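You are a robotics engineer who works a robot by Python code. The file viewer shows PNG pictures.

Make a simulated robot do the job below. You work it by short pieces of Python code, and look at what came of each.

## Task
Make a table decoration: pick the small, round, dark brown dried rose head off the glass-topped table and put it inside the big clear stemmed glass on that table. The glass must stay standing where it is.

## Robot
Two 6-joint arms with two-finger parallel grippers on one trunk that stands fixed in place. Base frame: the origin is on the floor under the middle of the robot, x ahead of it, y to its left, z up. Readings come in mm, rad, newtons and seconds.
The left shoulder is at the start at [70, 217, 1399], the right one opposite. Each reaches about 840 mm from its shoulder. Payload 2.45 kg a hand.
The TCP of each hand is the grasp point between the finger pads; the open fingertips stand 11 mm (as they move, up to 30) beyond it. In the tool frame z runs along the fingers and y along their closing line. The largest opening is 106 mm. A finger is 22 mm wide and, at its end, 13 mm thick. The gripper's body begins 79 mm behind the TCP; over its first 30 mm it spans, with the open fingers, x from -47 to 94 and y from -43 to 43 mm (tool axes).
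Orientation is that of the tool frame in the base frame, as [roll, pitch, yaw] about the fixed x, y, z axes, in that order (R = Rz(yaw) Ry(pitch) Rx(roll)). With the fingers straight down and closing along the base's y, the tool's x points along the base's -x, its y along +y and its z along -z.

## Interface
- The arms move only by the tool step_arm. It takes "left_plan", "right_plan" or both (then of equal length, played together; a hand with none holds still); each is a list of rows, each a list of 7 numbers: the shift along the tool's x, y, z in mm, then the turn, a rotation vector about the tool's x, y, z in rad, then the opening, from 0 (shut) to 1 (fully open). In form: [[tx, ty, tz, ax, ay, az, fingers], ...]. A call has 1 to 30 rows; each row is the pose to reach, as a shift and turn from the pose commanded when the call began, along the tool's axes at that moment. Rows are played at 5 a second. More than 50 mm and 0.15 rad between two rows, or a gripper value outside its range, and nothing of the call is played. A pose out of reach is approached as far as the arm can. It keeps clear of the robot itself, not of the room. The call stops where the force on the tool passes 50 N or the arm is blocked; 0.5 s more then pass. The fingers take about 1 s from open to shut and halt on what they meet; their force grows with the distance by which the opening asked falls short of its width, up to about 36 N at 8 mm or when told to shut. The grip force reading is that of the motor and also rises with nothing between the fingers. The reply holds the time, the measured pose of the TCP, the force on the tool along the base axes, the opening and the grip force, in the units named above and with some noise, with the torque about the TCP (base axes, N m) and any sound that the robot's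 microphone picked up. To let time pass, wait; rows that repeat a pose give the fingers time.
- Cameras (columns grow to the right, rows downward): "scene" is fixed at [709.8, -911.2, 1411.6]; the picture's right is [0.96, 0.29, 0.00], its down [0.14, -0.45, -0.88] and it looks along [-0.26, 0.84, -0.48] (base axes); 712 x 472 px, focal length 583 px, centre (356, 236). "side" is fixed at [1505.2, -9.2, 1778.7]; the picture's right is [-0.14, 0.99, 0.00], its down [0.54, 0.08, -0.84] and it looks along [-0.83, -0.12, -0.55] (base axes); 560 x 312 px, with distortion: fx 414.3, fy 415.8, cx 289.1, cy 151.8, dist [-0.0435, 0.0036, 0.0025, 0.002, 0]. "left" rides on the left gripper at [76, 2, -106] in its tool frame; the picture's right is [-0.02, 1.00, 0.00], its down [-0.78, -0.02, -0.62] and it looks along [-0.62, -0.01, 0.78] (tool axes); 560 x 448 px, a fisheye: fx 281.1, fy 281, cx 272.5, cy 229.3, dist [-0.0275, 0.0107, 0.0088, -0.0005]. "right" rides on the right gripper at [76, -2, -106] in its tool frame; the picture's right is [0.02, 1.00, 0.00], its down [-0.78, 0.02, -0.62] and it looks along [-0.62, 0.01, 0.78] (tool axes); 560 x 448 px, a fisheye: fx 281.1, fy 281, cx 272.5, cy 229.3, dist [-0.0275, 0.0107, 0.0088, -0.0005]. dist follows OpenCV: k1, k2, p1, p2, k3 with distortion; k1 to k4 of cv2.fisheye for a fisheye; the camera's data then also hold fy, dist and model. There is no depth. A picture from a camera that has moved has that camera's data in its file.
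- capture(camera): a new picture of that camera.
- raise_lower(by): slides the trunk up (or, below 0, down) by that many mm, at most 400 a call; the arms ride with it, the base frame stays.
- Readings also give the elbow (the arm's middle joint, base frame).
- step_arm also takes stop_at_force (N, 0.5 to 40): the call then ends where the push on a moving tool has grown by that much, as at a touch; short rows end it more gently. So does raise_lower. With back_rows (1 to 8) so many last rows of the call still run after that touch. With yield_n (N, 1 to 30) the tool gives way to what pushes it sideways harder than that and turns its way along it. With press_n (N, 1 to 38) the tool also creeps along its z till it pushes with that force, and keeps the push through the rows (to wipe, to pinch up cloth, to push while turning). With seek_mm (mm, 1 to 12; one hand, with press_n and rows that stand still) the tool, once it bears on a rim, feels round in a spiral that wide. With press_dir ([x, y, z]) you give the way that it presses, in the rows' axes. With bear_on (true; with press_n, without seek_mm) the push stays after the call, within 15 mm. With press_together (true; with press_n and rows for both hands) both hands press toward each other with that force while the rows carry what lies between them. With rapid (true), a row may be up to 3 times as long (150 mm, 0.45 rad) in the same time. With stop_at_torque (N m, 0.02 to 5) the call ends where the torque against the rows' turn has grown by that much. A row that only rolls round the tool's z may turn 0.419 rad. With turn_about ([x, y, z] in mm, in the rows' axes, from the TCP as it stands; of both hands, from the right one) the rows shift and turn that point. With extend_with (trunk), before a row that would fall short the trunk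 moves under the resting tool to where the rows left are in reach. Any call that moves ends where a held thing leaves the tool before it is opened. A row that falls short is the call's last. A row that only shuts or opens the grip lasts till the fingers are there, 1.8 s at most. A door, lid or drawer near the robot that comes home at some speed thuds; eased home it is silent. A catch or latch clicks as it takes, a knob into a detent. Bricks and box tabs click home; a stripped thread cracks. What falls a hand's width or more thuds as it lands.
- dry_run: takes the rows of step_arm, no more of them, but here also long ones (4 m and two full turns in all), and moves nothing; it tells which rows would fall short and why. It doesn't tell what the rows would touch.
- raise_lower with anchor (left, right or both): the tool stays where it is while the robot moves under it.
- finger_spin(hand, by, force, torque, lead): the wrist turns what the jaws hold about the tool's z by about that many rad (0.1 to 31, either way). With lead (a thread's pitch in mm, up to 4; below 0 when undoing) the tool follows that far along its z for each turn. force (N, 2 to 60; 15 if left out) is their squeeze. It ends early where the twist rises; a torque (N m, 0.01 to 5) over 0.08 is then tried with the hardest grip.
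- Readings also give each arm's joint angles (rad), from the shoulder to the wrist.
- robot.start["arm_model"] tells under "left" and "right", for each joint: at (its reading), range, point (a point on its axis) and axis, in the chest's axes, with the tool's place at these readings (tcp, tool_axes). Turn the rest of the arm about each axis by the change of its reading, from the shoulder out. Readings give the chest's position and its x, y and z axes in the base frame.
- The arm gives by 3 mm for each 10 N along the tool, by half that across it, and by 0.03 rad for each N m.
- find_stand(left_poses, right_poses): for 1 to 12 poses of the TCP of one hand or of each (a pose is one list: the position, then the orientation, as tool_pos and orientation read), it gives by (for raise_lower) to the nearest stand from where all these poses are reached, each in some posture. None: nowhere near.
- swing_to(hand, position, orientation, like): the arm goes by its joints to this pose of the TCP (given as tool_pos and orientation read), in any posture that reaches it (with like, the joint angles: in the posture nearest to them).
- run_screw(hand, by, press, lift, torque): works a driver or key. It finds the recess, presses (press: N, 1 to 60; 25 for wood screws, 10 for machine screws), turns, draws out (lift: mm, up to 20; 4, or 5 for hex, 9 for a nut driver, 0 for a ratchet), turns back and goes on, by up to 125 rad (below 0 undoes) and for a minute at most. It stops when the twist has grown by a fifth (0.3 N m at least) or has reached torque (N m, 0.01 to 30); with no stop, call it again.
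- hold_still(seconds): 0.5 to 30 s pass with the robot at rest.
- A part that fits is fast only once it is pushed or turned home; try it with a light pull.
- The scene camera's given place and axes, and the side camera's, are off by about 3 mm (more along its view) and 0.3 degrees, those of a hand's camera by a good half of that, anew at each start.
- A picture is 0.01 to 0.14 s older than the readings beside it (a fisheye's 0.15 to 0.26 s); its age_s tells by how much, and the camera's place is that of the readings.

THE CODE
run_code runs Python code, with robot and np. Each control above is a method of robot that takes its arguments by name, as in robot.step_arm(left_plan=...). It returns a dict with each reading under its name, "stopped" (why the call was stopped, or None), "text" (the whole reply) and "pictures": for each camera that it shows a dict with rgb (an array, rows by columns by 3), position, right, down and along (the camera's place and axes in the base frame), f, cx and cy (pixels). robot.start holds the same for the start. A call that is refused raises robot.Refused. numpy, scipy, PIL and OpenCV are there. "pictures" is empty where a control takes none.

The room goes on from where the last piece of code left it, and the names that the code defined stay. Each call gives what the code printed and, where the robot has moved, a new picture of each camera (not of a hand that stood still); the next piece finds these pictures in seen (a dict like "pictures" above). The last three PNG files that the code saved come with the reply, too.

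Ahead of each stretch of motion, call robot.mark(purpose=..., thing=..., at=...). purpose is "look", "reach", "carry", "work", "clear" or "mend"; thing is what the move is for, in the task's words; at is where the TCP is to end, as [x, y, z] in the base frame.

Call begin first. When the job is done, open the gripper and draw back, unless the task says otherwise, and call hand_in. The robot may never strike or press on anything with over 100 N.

Request:
begin()

```text
The code runs in /workdir/runs/start0.
clock: 0.0
left_tool_pos: [641.3, 216.0, 1050.6]
left_orientation: [3.14, -0.001, -3.141]
left_wrist_force: [-0.2, 0.7, 0.1]
left_moment: [0.01, -0.03, 0.0]
left_opening: 106.1
left_grasp_force: 0.1
left_joint angles: [0.867, 0.0, 0.0, 0.922, 0.0, -1.787, 0.0]
left_elbow: [314.2, 216.9, 1230.8]
right_tool_pos: [398.2, -447.5, 1310.3]
right_orientation: [3.141, -0.001, 3.141]
right_wrist_force: [-0.2, -1.4, -0.1]
right_moment: [0.0, -0.02, 0.04]
right_opening: 106.0
right_grasp_force: 0.1
right_joint angles: [0.276, 1.731, 0.0, 1.864, 1.803, -1.787, 0.297]
right_elbow: [84.7, -511.4, 1452.2]
trunk travel left (down, up): [-871.0, 69.0]
chest position: [3.5, -1.3, 1397.9]
chest axes: [[1.0, 0.0, -0.0031], [0.0, 1.0, 0.0012], [0.0031, -0.0012, 1.0]]
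at 0 s; pictures: scene, right, left, side
```

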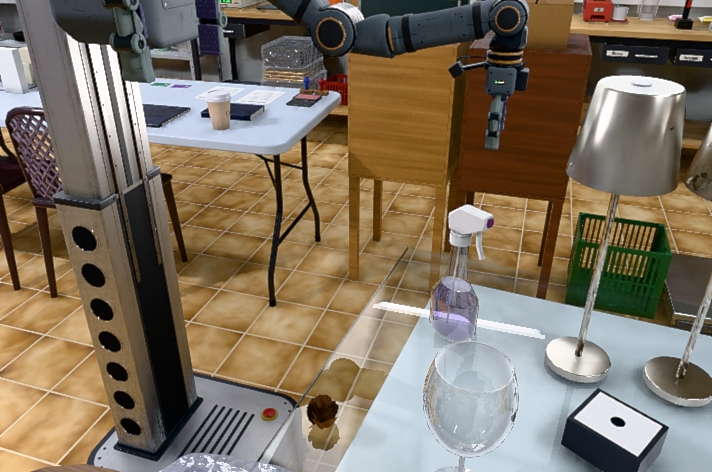

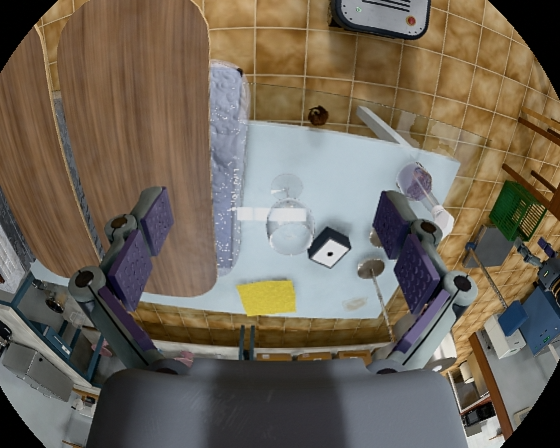

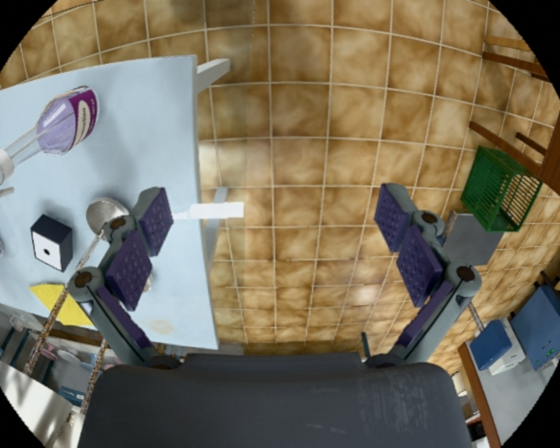

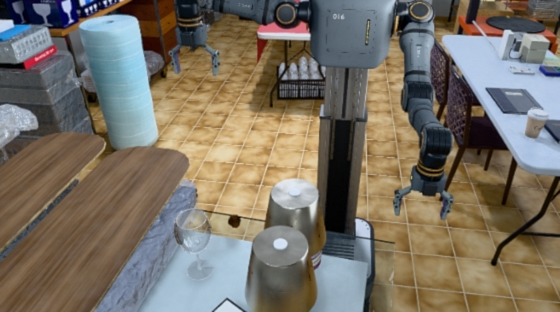

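```python
from PIL import Image
import cv2
P=robot.start['pictures']
print(robot.start.keys())
for k,v in P.items():
    print(k,{a:(b if a!='rgb' else b.shape) for a,b in v.items()})
def crop(p,box,s,name):
    im=Image.fromarray(np.asarray(p['rgb']).astype(np.uint8)).crop(box)
    im=im.resize((im.width*s,im.height*s),Image.BICUBIC); im.save(name)
crop(P['scene'],(270,300,560,472),4,'a.png')
crop(P['right'],(230,80,390,280),5,'b.png')
crop(P['side'],(150,180,290,300),7,'c.png')
print(robot.start['arm_model'])
```

```text
dict_keys(['stopped', 'text', 'clock', 'left_tool_pos', 'left_orientation', 'left_wrist_force', 'left_moment', 'left_opening', 'left_grasp_force', 'left_joint angles', 'left_elbow', 'right_tool_pos', 'right_orientation', 'right_wrist_force', 'right_moment', 'right_opening', 'right_grasp_force', 'right_joint angles', 'right_elbow', 'trunk travel left (down, up)', 'chest position', 'chest axes', 'pictures', 'arm_model'])
scene {'position': array([ 709.8, -911.2, 1411.6]), 'right': array([0.9562, 0.2929, 0.    ]), 'down': array([ 0.1393, -0.4547, -0.8797]), 'along': array([-0.2576,  0.8411, -0.4755]), 'f': 583.0, 'cx': 356.0, 'cy': 236.0, 'age_s': 0.097, 'rgb': (472, 712, 3)}
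right {'position': array([ 322. , -450.6, 1417.6]), 'right': array([-0.0227,  0.9998,  0.0016]), 'down': array([0.7841, 0.0168, 0.6204]), 'along': array([ 0.6203,  0.0154, -0.7843]), 'f': 281.1, 'cx': 272.5, 'cy': 229.3, 'fy': 281.0, 'dist': array([-0.0275,  0.0107,  0.0088, -0.0005]), 'model': 'fisheye', 'age_s': 0.177, 'rgb': (448, 560, 3)}
left {'position': array([ 565. ,  218.1, 1156.7]), 'right': array([0.0205, 0.9998, 0.0016]), 'down': array([ 0.7833, -0.0172,  0.6213]), 'along': array([ 0.6213, -0.0115, -0.7835]), 'f': 281.1, 'cx': 272.5, 'cy': 229.3, 'fy': 281.0, 'dist': array([-0.0275,  0.0107,  0.0088, -0.0005]), 'model': 'fisheye', 'age_s': 0.209, 'rgb': (448, 560, 3)}
side {'position': array([1505.2,   -9.2, 1778.7]), 'right': array([-0.1443,  0.9895,  0.    ]), 'down': array([ 0.5417,  0.079 , -0.8369]), 'along': array([-0.8281, -0.1207, -0.5474]), 'f': 414.3, 'cx': 289.1, 'cy': 151.8, 'fy': 415.8, 'dist': array([-0.0435,  0.0036,  0.0025,  0.002 ,  0.    ]), 'model': 'radial', 'age_s': 0.083, 'rgb': (312, 560, 3)}
{'left': {'at': [0.86795, 0.00052, 0.0, 0.92084, 0.00052, -1.78687, -0.00035], 'range': [[-1.15192, 2.96706], [-0.40143, 2.56563], [0.0, 0.0], [0.03491, 2.51327], [-2.86234, 2.86234], [-2.00713, 0.95993], [-3.00197, 3.00197]], 'point': [[65.7, 149.3, 0.5], [65.7, 218.4, 0.4], [134.0, 218.3, -57.1], [312.4, 218.3, -168.6], [419.6, 218.3, -174.9], [633.5, 218.5, -126.8], [633.7, 218.4, -181.8]], 'axis': [[0.0, -1.0, 0.0012], [0.644, 0.0009, 0.765], [0.0, 0.0, 0.0], [0.0004, -1.0, 0.0009], [-0.9757, -0.0005, -0.2192], [0.0003, -1.0, 0.0013], [-0.005, 0.0013, 1.0]], 'slides': [False, False, False, False, False, False, False], 'tcp': [634.5, 218.2, -343.8], 'tool_axes': [[-1.0, 0.0001, -0.005], [0.0001, 1.0, -0.0013], [0.005, -0.0013, -1.0]]}, 'right':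 {'at': [0.27629, 1.73084, 0.0, 1.86454, 1.80327, -1.78774, 0.29688], 'range': [[-1.15192, 2.96706], [-0.40143, 2.56563], [0.0, 0.0], [0.03491, 2.51327], [-2.86234, 2.86234], [-2.00713, 0.95993], [-3.00197, 3.00197]], 'point': [[65.7, -146.0, 0.8], [65.7, -215.0, 0.9], [61.8, -303.1, 14.7], [81.0, -508.7, 55.0], [184.3, -507.2, 84.4], [388.8, -444.5, 132.5], [389.0, -444.5, 77.5]], 'axis': [[0.0, -1.0, 0.0012], [-0.9612, -0.0003, -0.2758], [0.0, 0.0, 0.0], [-0.2723, 0.1605, 0.9487], [0.9328, 0.286, 0.2193], [0.2925, -0.9563, 0.0029], [0.0048, -0.0016, -1.0]], 'slides': [False, False, False, False, False, False, False], 'tcp': [389.8, -444.8, -84.5], 'tool_axes': [[-1.0, -0.0001, -0.0048], [-0.0001, 1.0, -0.0016], [0.0048, -0.0016, -1.0]]}}
at 0 s; pictures: a.png, b.png, c.png
```

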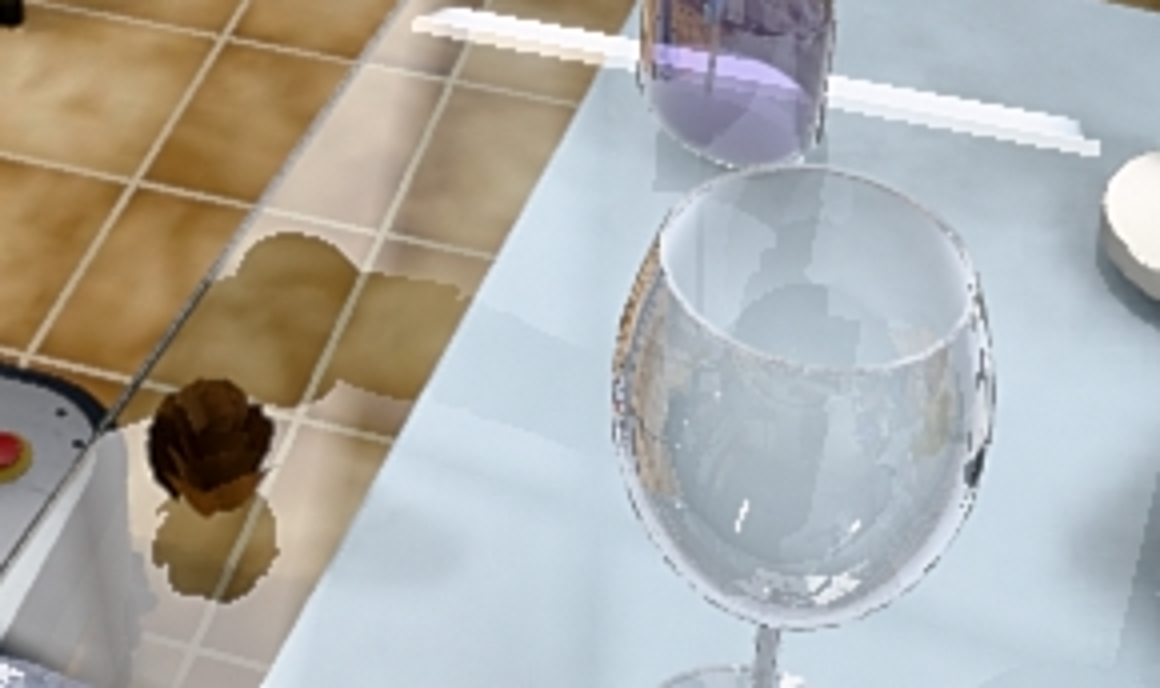

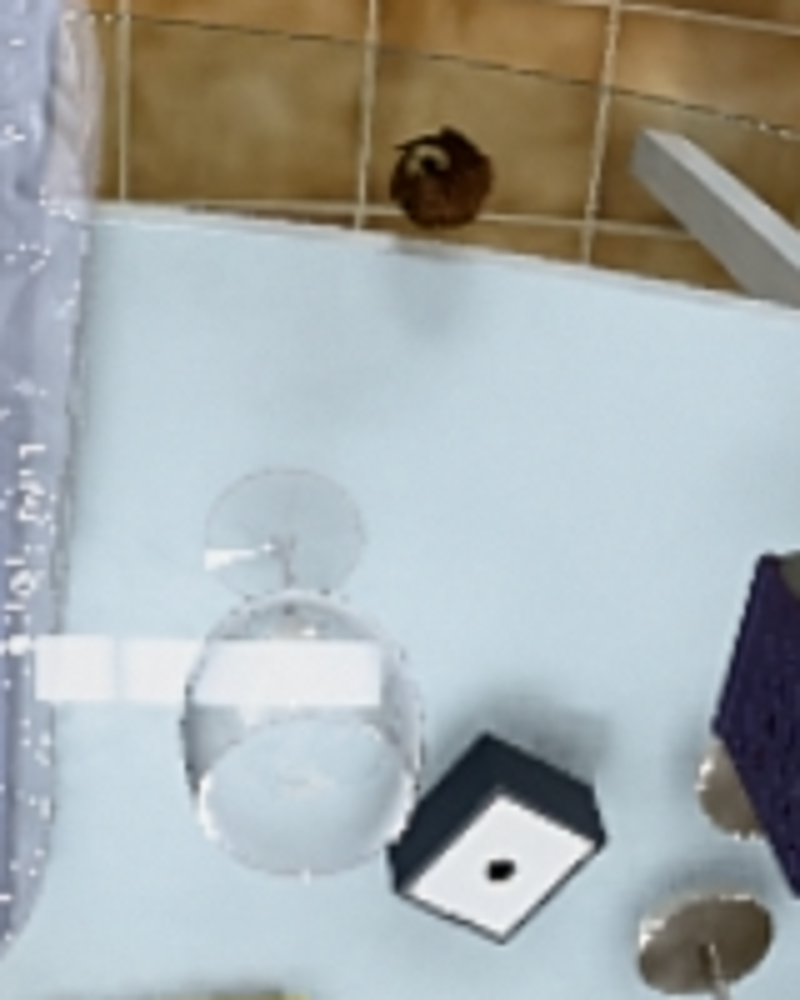

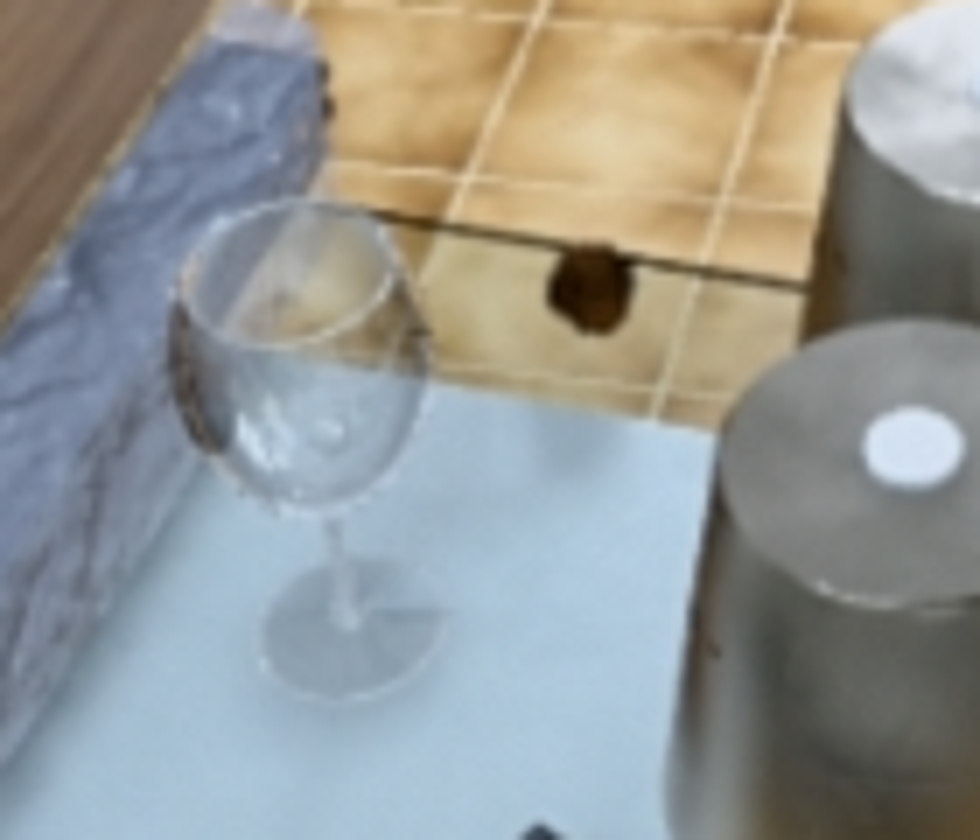

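```python
from scipy.optimize import least_squares
from scipy.spatial.transform import Rotation as Rot
def K(p): return np.array([[p['f'],0,p['cx']],[0,p.get('fy',p['f']),p['cy']],[0,0,1.]])
def Rc(p): return np.array([p['right'],p['down'],p['along']],float).T
def ray(p,u,v):
    pt=np.array([[[u,v]]],float)
    m=p.get('model')
    if m=='fisheye': xy=cv2.fisheye.undistortPoints(pt,K(p),np.array(p['dist'],float))[0,0]
    elif m=='radial': xy=cv2.undistortPoints(pt,K(p),np.array(p['dist'],float))[0,0]
    else: xy=np.array([(u-p['cx'])/p['f'],(v-p['cy'])/p['f']])
    d=Rc(p)@np.array([xy[0],xy[1],1]); return np.array(p['position'],float),d/np.linalg.norm(d)
def proj(p,X):
    X=np.atleast_2d(np.array(X,float)); c=(X-p['position'])@Rc(p)
    m=p.get('model'); z=np.zeros(3)
    if m=='fisheye': return cv2.fisheye.projectPoints(c.reshape(-1,1,3),z,z,K(p),np.array(p['dist'],float))[0][:,0]
    d=np.array(p['dist'],float) if m=='radial' else np.zeros(5)
    return cv2.projectPoints(c.reshape(-1,1,3),z,z,K(p),d)[0][:,0]
def tri(obs):
    A=np.zeros((3,3));b=np.zeros(3);rs=[ray(*o) for o in obs]
    for o,d in rs:
        M=np.eye(3)-np.outer(d,d);A+=M;b+=M@o
    X=np.linalg.solve(A,b)
    return X,[round(float(np.linalg.norm(np.cross(X-o,d))),1) for o,d in rs]
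def onz(p,u,v,z):
    o,d=ray(p,u,v); return o+d*(z-o[2])/d[2]
A=lambda x,y:(P['scene'],270+x/4-.5,300+y/4-.5)
B=lambda x,y:(P['right'],230+x/5-.5,80+y/5-.5)
C=lambda x,y:(P['side'],150+x/7-.5,180+y/7-.5)
rose,e=tri([A(210,443),B(441,178),C(591,288)]);print('rose',rose,e)
for o,w in ((A(0,0),125/4),(B(0,0),102/5),(C(0,0),86/7)):
    print(w*np.linalg.norm(rose-o[0]['position'])/o[0]['f'])
print('foot',tri([B(285,540),C(350,630)]))
print('rim',tri([A(817,268),B(304,795),C(290,274)]))
print('rose reflection', [ (z,onz(*A(215,540),z)) for z in (700,720,740,760)])
rimpts={'A':[(660,245),(690,193),(770,167),(860,176),(940,222),(975,290),(945,345),(860,372),(770,358),(690,305)],
'B':[(202,800),(230,745),(305,716),(380,742),(408,795),(380,850),(305,875),(230,850)],
'C':[(186,285),(220,228),(305,201),(370,218),(397,262),(360,320),(280,346),(215,330)]}
fn={'A':A,'B':B,'C':C}
def res(q):
    r=[]
    for k,l in rimpts.items():
        for xy in l:
            X=onz(*fn[k](*xy),q[2]); r.append(np.hypot(X[0]-q[0],X[1]-q[1])-q[3])
    return r
s=least_squares(res,[680,-400,950,40]);print(s.x,np.round(s.fun,1))
```

```text
rose [ 484.13419974 -346.84423134  804.60670515] [2.6, 3.3, 2.6]
46.04361731494226
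46.627946270387795
43.028536676230495
foot (array([ 687.18201609, -406.34885476,  779.88508612]), [1.7, 1.7])
rim (array([ 687.08784172, -406.58021064,  986.97349345]), [1.7, 1.5, 1.4])
rose reflection [(700, array([ 467.50836033, -296.18270527,  700.        ])), (720, array([ 474.31813098, -313.46818291,  720.        ])), (740, array([ 481.12790162, -330.75366056,  740.        ])), (760, array([ 487.93767227, -348.03913821,  760.        ]))]
[ 686.98246701 -406.29619738  988.86135519   41.66514212] [-0.9 -1.2 -1.8 -0.8 -0.3  1.5  2.1  1.3 -0.2 -2.2 -1.2 -0.5  1.1  0.1
  0.8  1.1 -0.6 -2.3  0.   2.4  2.3  0.5  0.2  0.2 -0.3 -1.4]
at 0 s; pictures: none, as the robot has not moved
```

```python
def avg(cam,n=6):
    ims=[]
    for i in range(n):
        p=robot.capture(camera=cam)
        p=p['pictures'][cam] if 'pictures' in p else p
        ims.append(np.asarray(p['rgb'],float))
    p=dict(p);p['rgb']=np.mean(ims,0);return p
S=avg('scene');D=avg('side');Rr=avg('right')
crop(D,(380,150,470,235),10,'a.png')
crop(S,(440,40,550,160),8,'b.png')
crop(S,(295,385,355,460),14,'c.png')
```

```text
at 0 s; pictures: a.png, b.png, c.png
```

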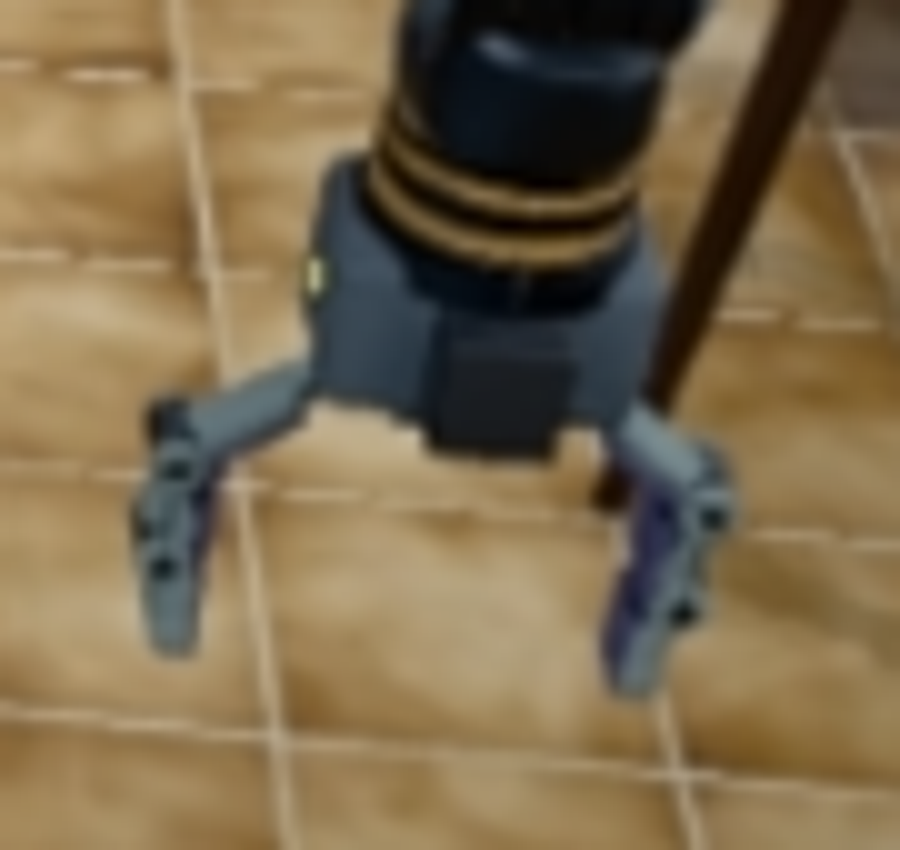

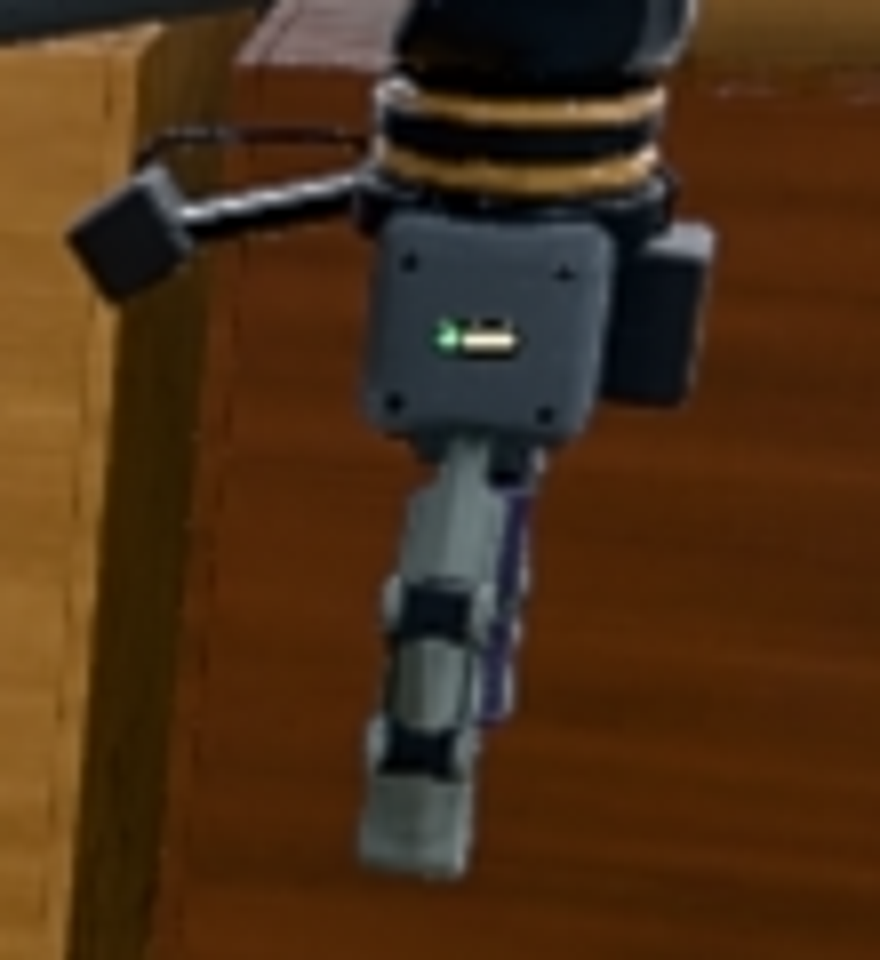

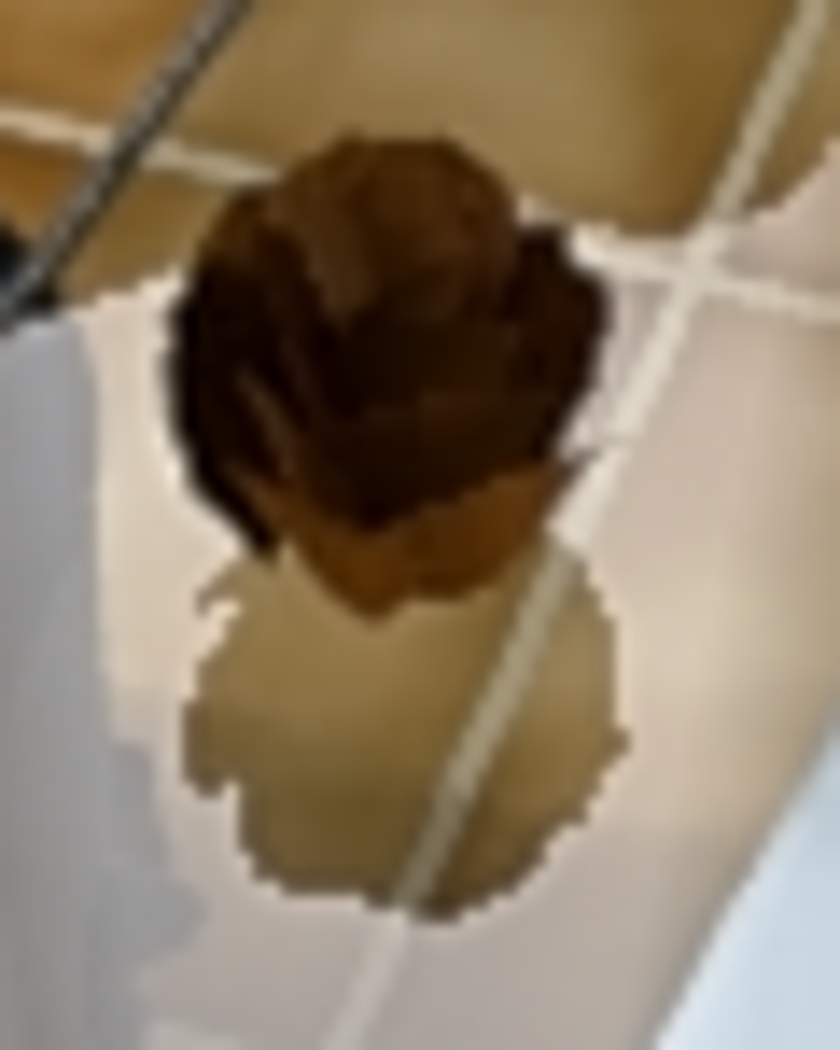

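```python
crop(Rr,(100,0,280,320),3,'a.png')
crop(D,(60,130,260,312),5,'b.png')
print('box hole',tri([(S,617.5,421),(Rr,329.5,253.5),(P['left'],46,251)]))
print('lamp top',tri([(S,640,84),(D,293,188)]))
print('bottle top',tri([(S,462,213),(Rr,440,214)]))
print('board corner',tri([(Rr,200,12),(D,184,155)]))
for z in (900,950,1000,1050,1100):
    print(z,onz(Rr,209,100,z).round(),onz(Rr,213,220,z).round(),onz(D,170,198,z).round(),onz(D,120,275,z).round())
AM=robot.start['arm_model']['right']
def fk(q,st):
    pts=np.array(AM['point'],float);ax=np.array(AM['axis'],float);tcp=np.array(AM['tcp'],float);T=np.array(AM['tool_axes'],float).T
    for i in range(7):
        if np.linalg.norm(ax[i])<.5: continue
        R=Rot.from_rotvec(ax[i]/np.linalg.norm(ax[i])*(q[i]-AM['at'][i])).as_matrix();o=pts[i].copy()
        pts[i+1:]=(pts[i+1:]-o)@R.T+o;ax[i+1:]=ax[i+1:]@R.T;tcp=R@(tcp-o)+o;T=R@T
    Cc=np.array(st['chest axes']).T;c=np.array(st['chest position'])
    return pts@Cc.T+c,Cc@tcp+c,Cc@T
def ik(p,R,q0,st):
    def r(q):
        _,t,T=fk(q,st);return np.r_[t-p,200*Rot.from_matrix(T@R.T).as_rotvec(),q[2]]
    s=least_squares(r,q0);return s.x,np.linalg.norm(s.fun)
st=robot.start
R0=Rot.from_euler('xyz',st['right_orientation']).as_matrix()
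q=np.array(st['right_joint angles']);p0=np.array(st['right_tool_pos'])
way=[p0,[440,-400,1150],[484,-347,950],[484,-347,808],[484,-347,950],[550,-370,1060],[687,-406,1060],[687,-406,990]]
for a,b in zip(way[:-1],way[1:]):
    for t in (.33,.66,1):
        p=np.array(a)*(1-t)+np.array(b)*t
        q,e=ik(p,R0,q,st)
    print(p,q.round(2),round(e,1),fk(q,st)[0][3].round())
rows=[list(R0.T@(np.array(w)-p0))+[0,0,0,.7] for w in way[1:]]
print(robot.dry_run(right_plan=rows)['text'])
```

```text
box hole (array([ 875.00522028, -271.10316813,  828.41722956]), [1.3, 0.8, 1.1])
lamp top (array([ 831.54314724, -101.55387709, 1236.23469074]), [6.8, 6.8])
bottle top (array([620.30862622, -78.61809279, 997.00119086]), [13.4, 13.4])
board corner (array([ 261.5207846 , -585.45048824,  904.24865575]), [10.9, 10.9])
900 [ 429. -565.  900.] [ 707. -579.  900.] [ 509. -555.  900.] [ 837. -567.  900.]
950 [ 418. -554.  950.] [ 670. -567.  950.] [ 566. -524.  950.] [ 875. -535.  950.]
1000 [ 408. -543. 1000.] [ 632. -554. 1000.] [ 623. -493. 1000.] [ 913. -503. 1000.]
1050 [ 398. -532. 1050.] [ 595. -542. 1050.] [ 679. -462. 1050.] [ 951. -472. 1050.]
1100 [ 387. -521. 1100.] [ 558. -530. 1100.] [ 736. -431. 1100.] [ 989. -440. 1100.]
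[ 440. -400. 1150.] [-0.46  2.21 -0.    1.87  2.06 -0.95  0.3 ] 0.0 [ 175. -455. 1545.]
[ 484 -347  950] [-1.25  2.76  0.    1.51  2.82 -0.38 -0.07] 0.0 [ 340. -328. 1456.]
[ 484 -347  808] [-1.77  2.88 -0.    0.99  3.28 -0.39 -0.39] 0.0 [ 345. -294. 1313.]
[ 484 -347  950] [-1.25  2.76 -0.    1.51  2.82 -0.38 -0.07] 0.0 [ 340. -328. 1456.]
[ 550 -370 1060] [-1.07  2.74 -0.    1.36  2.85 -0.7  -0.13] 0.0 [ 323. -333. 1505.]
[ 687 -406 1060] [-1.67  2.85  0.    0.19  3.17 -1.2  -0.3 ] 24.0 [ 350. -303. 1341.]
[ 687 -406  990] [-1.78  2.86 -0.    0.19  3.21 -1.05 -0.3 ] 36.0 [ 342. -300. 1309.]
right hand would fall short: row 2, 3, 4, 5, 6, 7 (row 2: joint 2 at its end (1 is at the shoulder); short by 81.0 mm and 0.0 rad; no clear posture reaches the last pose from here; with extend_with the robot looks for a place from which the rows are in reach)
at 0 s; pictures: scene, side, a.png, b.png
```

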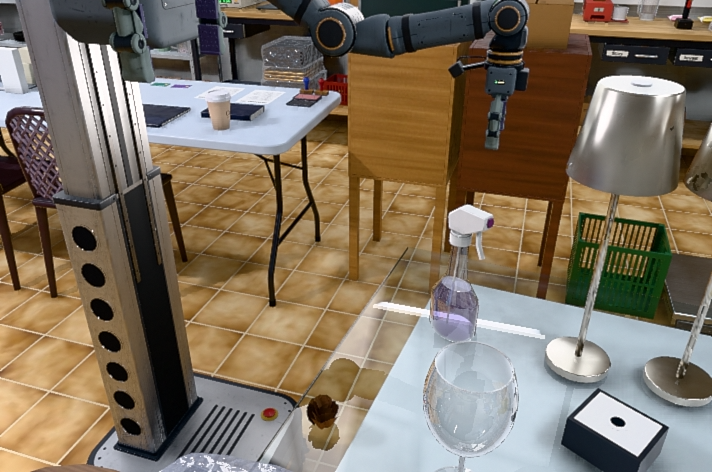

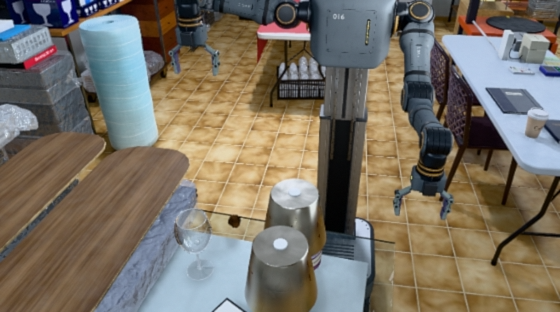

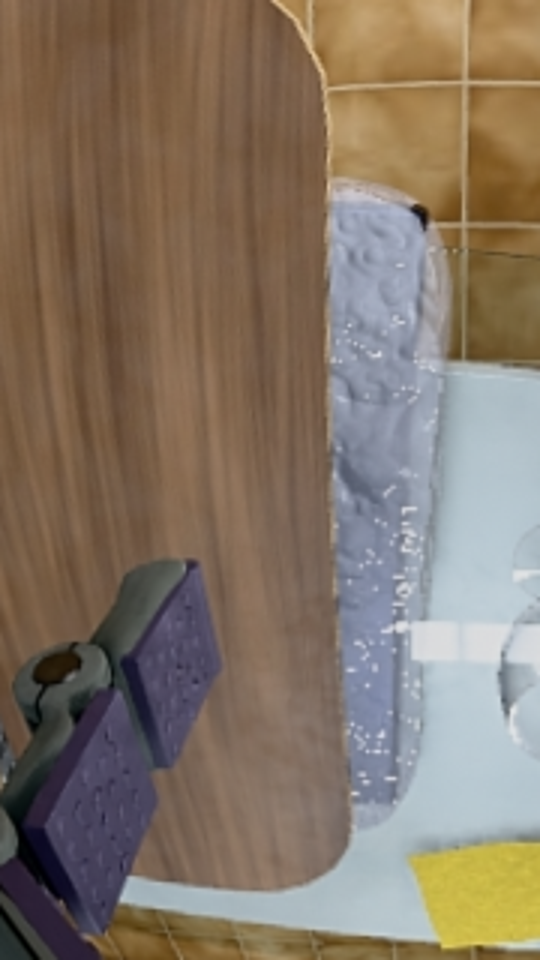

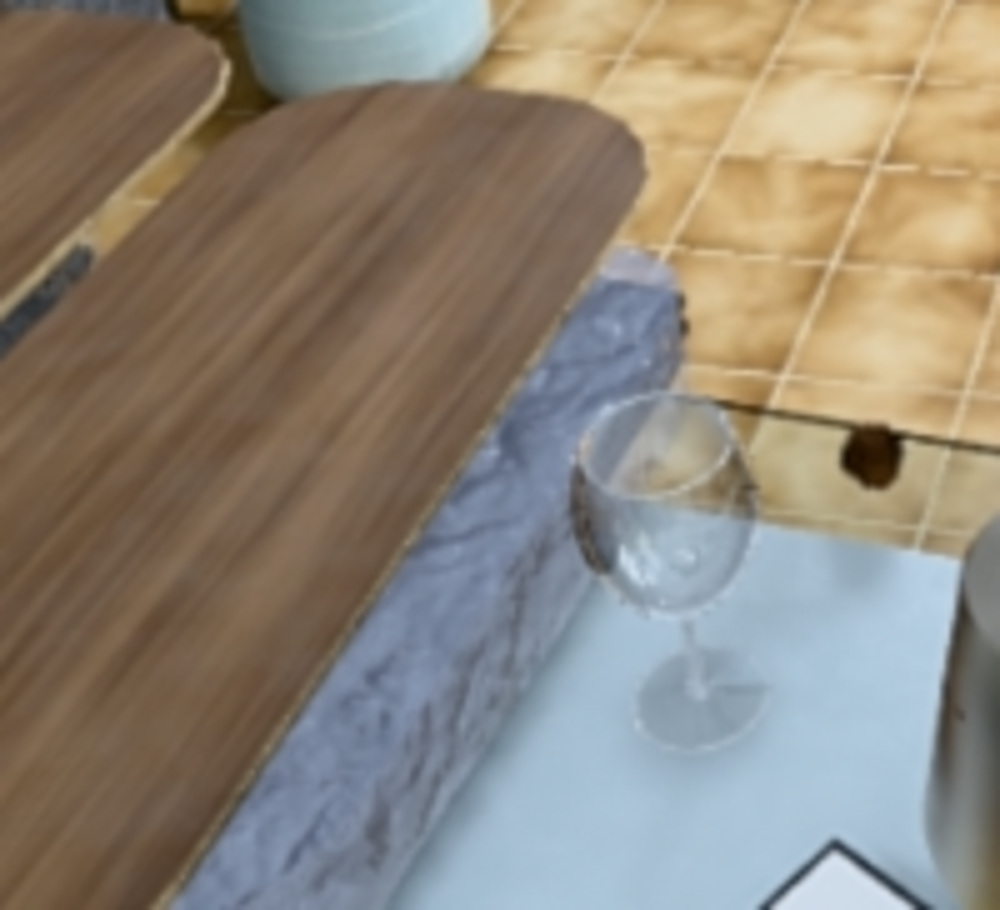

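```python
def Rt(yaw,tilt):
    # fingers down, leaning forward by tilt (deg), heading yaw (deg)
    return Rot.from_euler('z',yaw,degrees=True).as_matrix()@Rot.from_euler('y',-tilt,degrees=True).as_matrix()@np.diag([-1.,1,-1])
q0=np.array(st['right_joint angles'])
qg=np.array([0.3,0.3,0,1.5,0.2,-1.6,0.2])
np.set_printoptions(suppress=True,linewidth=150)
for p,y,t in (([484,-347,920],-17,0),([484,-347,825],-17,0),([484,-347,920],-17,5),([540,-365,1040],-17,15),([687,-406,1060],-17,22),([680,-404,1000],-17,20),([680,-404,1000],-17,22),([680,-404,1000],-17,25)):
    qg,e=ik(np.array(p,float),Rt(y,t),qg,st);print(p,t,qg.round(2),round(e,1),fk(qg,st)[0][3].round())
qpre,e=ik(np.array([484,-347,920.]),Rt(-17,0),np.array([0.3,0.3,0,1.5,0.2,-1.6,0.2]),st)
for t in np.linspace(0,1,11):
    pts,tcp,T=fk(q0*(1-t)+qpre*t,st);print(round(t,1),tcp.round(),T[:,2].round(2),pts[3].round())
print(Rt(-17,22)[:,2])
```

```text
[484, -347, 920] 0 [ 0.23  0.36  0.    1.43  0.35 -1.67  0.25] 0.0 [ 161. -321. 1134.]
[484, -347, 825] 0 [ 0.28  0.28 -0.    1.08  0.27 -1.38  0.16] 0.0 [ 177. -298. 1132.]
[484, -347, 920] 5 [ 0.16  0.37 -0.    1.51  0.34 -1.59  0.27] 0.0 [ 143. -324. 1129.]
[540, -365, 1040] 15 [ 0.3   0.46  0.    1.66  0.39 -1.71  0.32] 0.0 [ 177. -348. 1153.]
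[687, -406, 1060] 22 [ 0.82  0.33  0.    0.93  0.19 -1.38  0.1 ] 0.0 [ 295. -312. 1227.]
[680, -404, 1000] 20 [ 0.81  0.31 -0.    0.77  0.18 -1.25  0.08] 0.0 [ 295. -306. 1224.]
[680, -404, 1000] 22 [ 0.77  0.31 -0.    0.83  0.19 -1.24  0.09] 0.0 [ 287. -307. 1215.]
[680, -404, 1000] 25 [ 0.71  0.32 -0.    0.91  0.19 -1.21  0.11] 0.0 [ 276. -309. 1203.]
0.0 [ 393. -446. 1312.] [ 0. -0. -1.] [  85. -510. 1452.]
0.1 [ 415. -461. 1281.] [ 0.05  0.01 -1.  ] [  96. -514. 1413.]
0.2 [ 435. -471. 1246.] [ 0.09  0.02 -1.  ] [ 107. -512. 1373.]
0.3 [ 453. -478. 1208.] [ 0.12  0.02 -0.99] [ 117. -505. 1334.]
0.4 [ 467. -478. 1167.] [ 0.13  0.02 -0.99] [ 126. -492. 1297.]
0.5 [ 478. -473. 1124.] [ 0.13  0.02 -0.99] [ 135. -474. 1261.]
0.6 [ 486. -462. 1081.] [ 0.12  0.02 -0.99] [ 143. -451. 1228.]
0.7 [ 490. -443. 1037.] [ 0.1   0.02 -0.99] [ 149. -424. 1198.]
0.8 [ 491. -418.  995.] [ 0.07  0.01 -1.  ] [ 155. -392. 1172.]
0.9 [ 489. -385.  955.] [ 0.04  0.01 -1.  ] [ 159. -358. 1151.]
1.0 [ 484. -347.  920.] [-0. -0. -1.] [ 161. -321. 1134.]
[ 0.35823807 -0.10952437 -0.92718385]
at 0 s; pictures: none, as the robot has not moved
```

```python
robot.mark(purpose='reach',thing='dried rose head',at=[484,-347,920])
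r=robot.swing_to(hand='right',position=[484,-347,920],orientation=list(Rot.from_matrix(Rt(-17,0)).as_euler('xyz')),like=[float(x) for x in qpre])
print(r['text'])
H1=avg('right');S1=avg('scene')
u,v=proj(H1,rose)[0];print(u,v,{a:b for a,b in H1.items() if a!='rgb'})
bx=(int(u)-50,int(v)-50,int(u)+50,int(v)+50);print(bx)
h=dict(H1);h['rgb']=255*(H1['rgb']/255)**.6
crop(h,bx,9,'a.png')
```

```text
clock: 3.7
left_tool_pos: [641.7, 216.1, 1050.6]
left_orientation: [3.14, -0.001, -3.141]
left_wrist_force: [0.0, 0.6, 0.1]
left_moment: [0.0, -0.02, 0.0]
left_opening: 106.1
left_grasp_force: 0.0
left_joint angles: [0.869, -0.002, 0.0, 0.92, -0.002, -1.789, 0.0]
left_elbow: [313.2, 216.3, 1230.8]
right_tool_pos: [483.2, -346.8, 920.1]
right_orientation: [3.141, -0.005, 2.846]
right_wrist_force: [-0.1, 0.0, -0.3]
right_moment: [0.0, -0.02, -0.03]
right_opening: 106.0
right_grasp_force: 0.1
right_joint angles: [0.213, 0.367, 0.0, 1.456, 0.363, -1.674, 0.257]
right_elbow: [158.1, -323.2, 1133.1]
trunk travel left (down, up): [-871.0, 69.0]
chest position: [5.5, -0.8, 1397.0]
chest axes: [[1.0, 0.0, -0.0034], [0.0, 1.0, 0.0006], [0.0034, -0.0006, 1.0]]
272.30868658381405 135.2655465860306 {'position': array([ 410.4, -326.4, 1027.3]), 'right': array([0.2722, 0.9622, 0.0025]), 'down': array([ 0.7559, -0.2154,  0.6183]), 'along': array([ 0.5954, -0.1665, -0.7859]), 'f': 281.1, 'cx': 272.5, 'cy': 229.3, 'fy': 281.0, 'dist': array([-0.0275,  0.0107,  0.0088, -0.0005]), 'model': 'fisheye', 'age_s': 0.178}
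(222, 85, 322, 185)
at 4 s; pictures: scene, right, side, a.png
```

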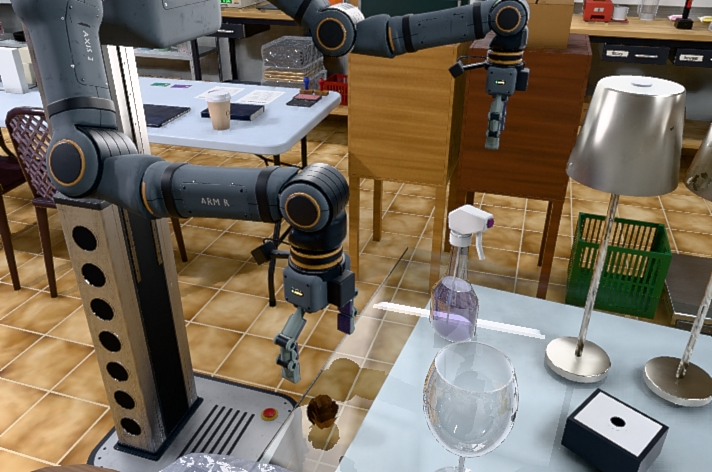

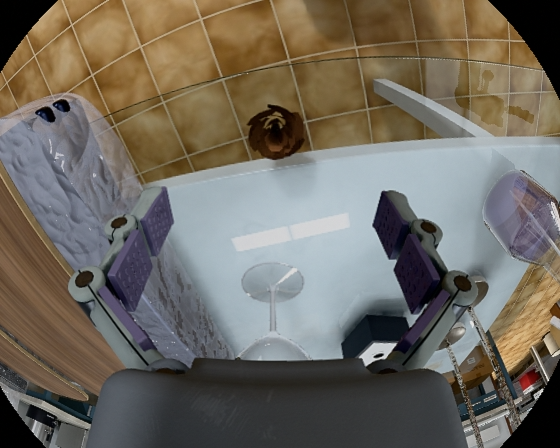

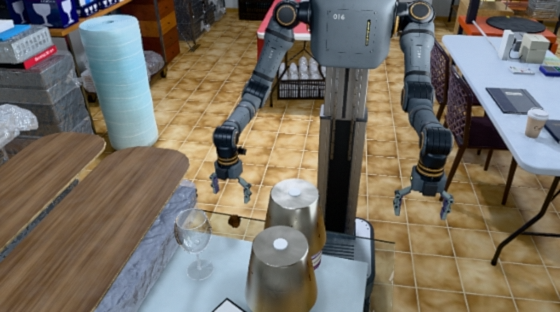

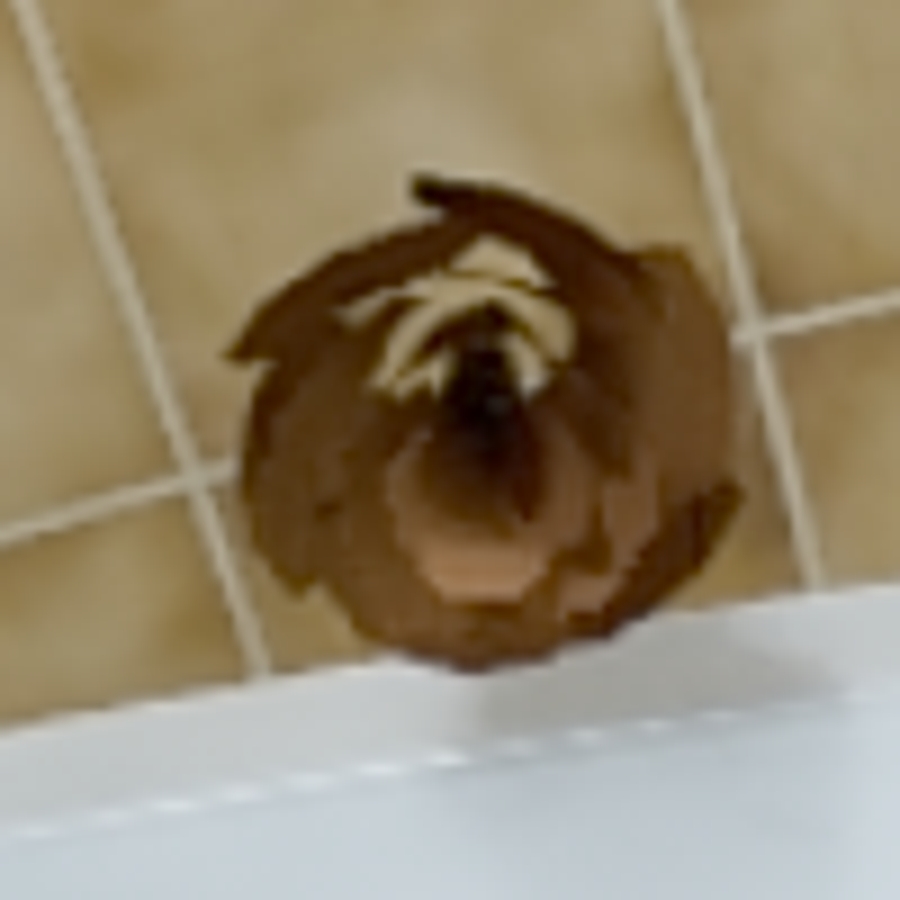

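```python
E=lambda x,y:(H1,222+x/9-.5,85+y/9-.5)
print(tri([A(210,443),B(441,178),C(591,288),E(487,428)]))
for z in (795,800,805,810):
    print(z,onz(*E(487,428),z).round(1),np.linalg.norm(onz(*E(240,470),z)-onz(*E(738,470),z)),np.linalg.norm(onz(*E(222,420),z)-onz(*E(745,420),z)),np.linalg.norm(onz(*E(480,180),z)-onz(*E(480,672),z)))
for z in (778,782,786): print('base',onz(*E(480,365),z))
for z in (815,820,825,830): print('top',onz(*E(485,500),z))
crop(H1,(225,245,325,365),8,'a.png')
crop(S1,(260,280,380,460),6,'b.png')
crop(H1,(60,170,200,380),5,'c.png')
```

```text
(array([ 483.55675522, -345.77621848,  803.54034929]), [2.8, 2.2, 3.9, 2.4])
795 [ 485.2 -344.2  795. ] 47.847202500719156 49.825262566809855 50.78917617915449
800 [ 483.6 -343.8  800. ] 46.817344504577974 48.75282902038688 49.695995460705156
805 [ 482.  -343.4  805. ] 45.787486508436814 47.680395473963976 48.60281474225588
810 [ 480.4 -343.1  810. ] 44.75762851229563 46.60796192754099 47.50963402380662
base [ 483.82382642 -344.35009299  778.        ]
base [ 482.64574657 -344.06208508  782.        ]
base [ 481.46766672 -343.77407717  786.        ]
top [ 485.28412825 -344.6807468   815.        ]
top [ 483.52048887 -344.25020637  820.        ]
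top [ 481.75684948 -343.81966594  825.        ]
top [ 479.9932101 -343.3891255  830.       ]
at 4 s; pictures: a.png, b.png, c.png
```

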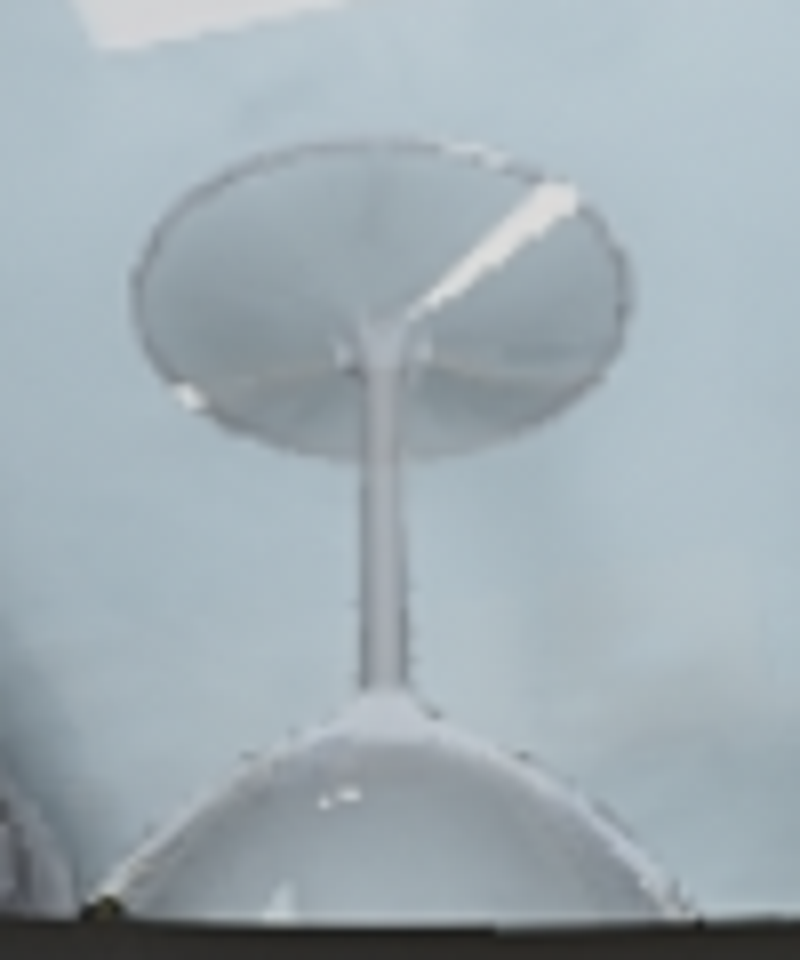

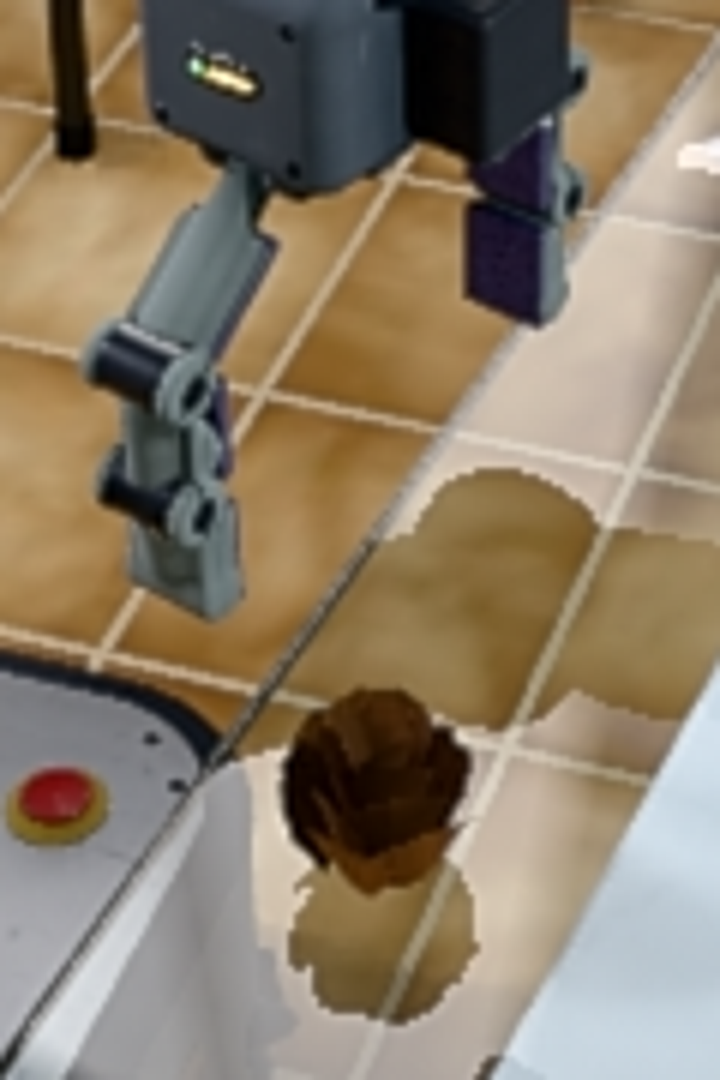

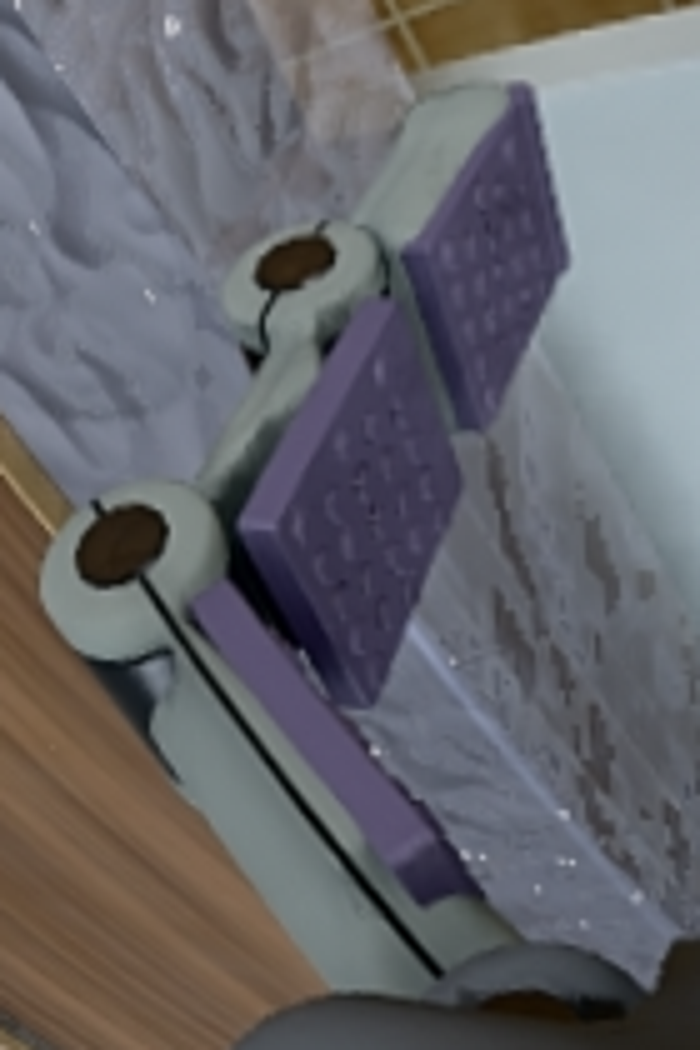

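```python
F=lambda x,y:(H1,225+x/8-.5,245+y/8-.5)
foot={'F':[(134,295),(190,195),(290,153),(385,144),(490,160),(590,215),(631,295),(600,378),(500,440),(300,452),(190,400)],
'B':[(206,540),(230,490),(285,467),(340,487),(366,535),(345,585)],
'C':[(260,650),(280,590),(420,570),(446,615),(410,678),(335,701),(280,686)]}
fn['F']=F
for keys in ('FB','FBC','FC'):
    def res(q):
        return [np.hypot(*(onz(*fn[k](*xy),q[2])[:2]-q[:2]))-q[3] for k in keys for xy in foot[k]]
    s=least_squares(res,[687,-406,780,40]);print(keys,s.x,np.round(s.fun,1))
o,d=ray(*F(385,730));t=np.hypot(687-o[0],-406-o[1])/np.hypot(*d[:2]);print('bowl bottom',o+d*t)
def pose(r): return np.array(r['right_tool_pos'],float),Rot.from_euler('xyz',r['right_orientation']).as_matrix()
def intool(r,p,u,v,ax,val):
    t,R=pose(r);o,d=ray(p,u,v);o=R.T@(o-t);d=R.T@d;return (o+d*(val-o[ax])/d[ax]).round(1)
G=lambda x,y:(H1,60+x/5-.5,170+y/5-.5)
print(intool(r,*G(530,85),0,10),intool(r,*G(570,262),0,-10),intool(r,*G(420,98),0,11),'knuckle',intool(r,*G(295,263),0,12),intool(r,*G(222,295),0,12),intool(r,*G(120,545),0,12))
print(intool(r,H1,383,191,0,10),intool(r,H1,373,224,0,-10))
print(tri([G(530,85),(S1,260+160/6,280+560/6)]))
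t,R=pose(r)
print(proj(S1,[t+R@np.array(x) for x in ([10,53,11],[-10,53,11],[-11,-66,11],[11,-66,11])])*6+3-np.array([260,280])*6)
```

```text
FB [ 685.12112299 -404.03205186  781.9532457    41.33223185] [-0.1  0.4 -0.4 -0.9 -0.8 -0.2  0.4  0.3 -0.6 -0.4 -0.6  0.6  0.3  1.3 -0.3  0.2  0.9]
FBC [ 686.27414933 -405.13851307  780.99853091   41.49351242] [-0.8  0.1 -0.4 -0.6 -0.2  0.6  1.1  0.9 -0.4 -1.  -1.4 -0.7 -0.2  1.8  0.8  1.3  1.3  1.   2.  -1.6 -2.5 -1.8 -0.7  1.5]
FC [ 686.48550922 -405.54564738  780.8237592    41.27138355] [-0.9  0.2 -0.1 -0.2  0.3  1.2  1.7  1.4 -0.1 -0.9 -1.5  0.8  2.1 -0.9 -1.8 -1.5 -0.8  1.2]
bowl bottom [ 687.50181479 -404.23510929  860.98509527]
[ 10.  -53.4   9.4] [-10.  -52.    6.6] [ 11.  -64.2   5.7] knuckle [ 12.  -64.8 -22.8] [ 12.  -70.2 -27.2] [ 12.  -65.4 -54.9]
[10.  55.4  8.6] [-10.   54.2   7.4]
(array([ 459.65022156, -396.10360209,  908.23405033]), [0.7, 0.7])
[[449.97200394 297.41696347]
 [520.41244598 327.64570506]
 [193.64556586 629.24043965]
 [111.81325072 587.60482802]]
at 4 s; pictures: none, as the robot has not moved
```

```python
cmd_p=np.array([484,-347,920.]);cmd_R=Rt(-17,0)
def row(p,R,g): return [float(x) for x in np.r_[cmd_R.T@(np.array(p)-cmd_p),Rot.from_matrix(cmd_R.T@R).as_rotvec(),g/106]]
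c=np.array([483,-344.6,802.])
for tl in (12,15,18):
    R=Rt(-17,tl);z=R[:,2]
    ps=[c-18*z,[490,-347,950],[560,-368,1060],[676,-402,1050],[685,-405,985]]
    print(tl,robot.dry_run(right_plan=[row(p,R,60) for p in ps])['text'])
    print([ik(np.array(p,float),R,qpre,r)[0].round(2)[[3,5]] for p in ps])
```

```text
12 right hand would fall short: row 5 (row 5: the arm is stretched; short by 15.0 mm and 0.0 rad; the last pose is in reach with the trunk moved by -50.0 mm; with extend_with the robot looks for a place from which the rows are in reach)
[array([ 1.3 , -1.19]), array([ 1.68, -1.56]), array([ 1.56, -1.79]), array([ 0.7 , -1.46]), array([ 0.19, -1.11])]
15 every row is in reach
[array([ 1.34, -1.14]), array([ 1.72, -1.51]), array([ 1.61, -1.75]), array([ 0.81, -1.46]), array([ 0.37, -1.15])]
18 every row is in reach
[array([ 1.38, -1.08]), array([ 1.75, -1.45]), array([ 1.65, -1.7 ]), array([ 0.91, -1.44]), array([ 0.58, -1.19])]
at 4 s; pictures: scene, side
```

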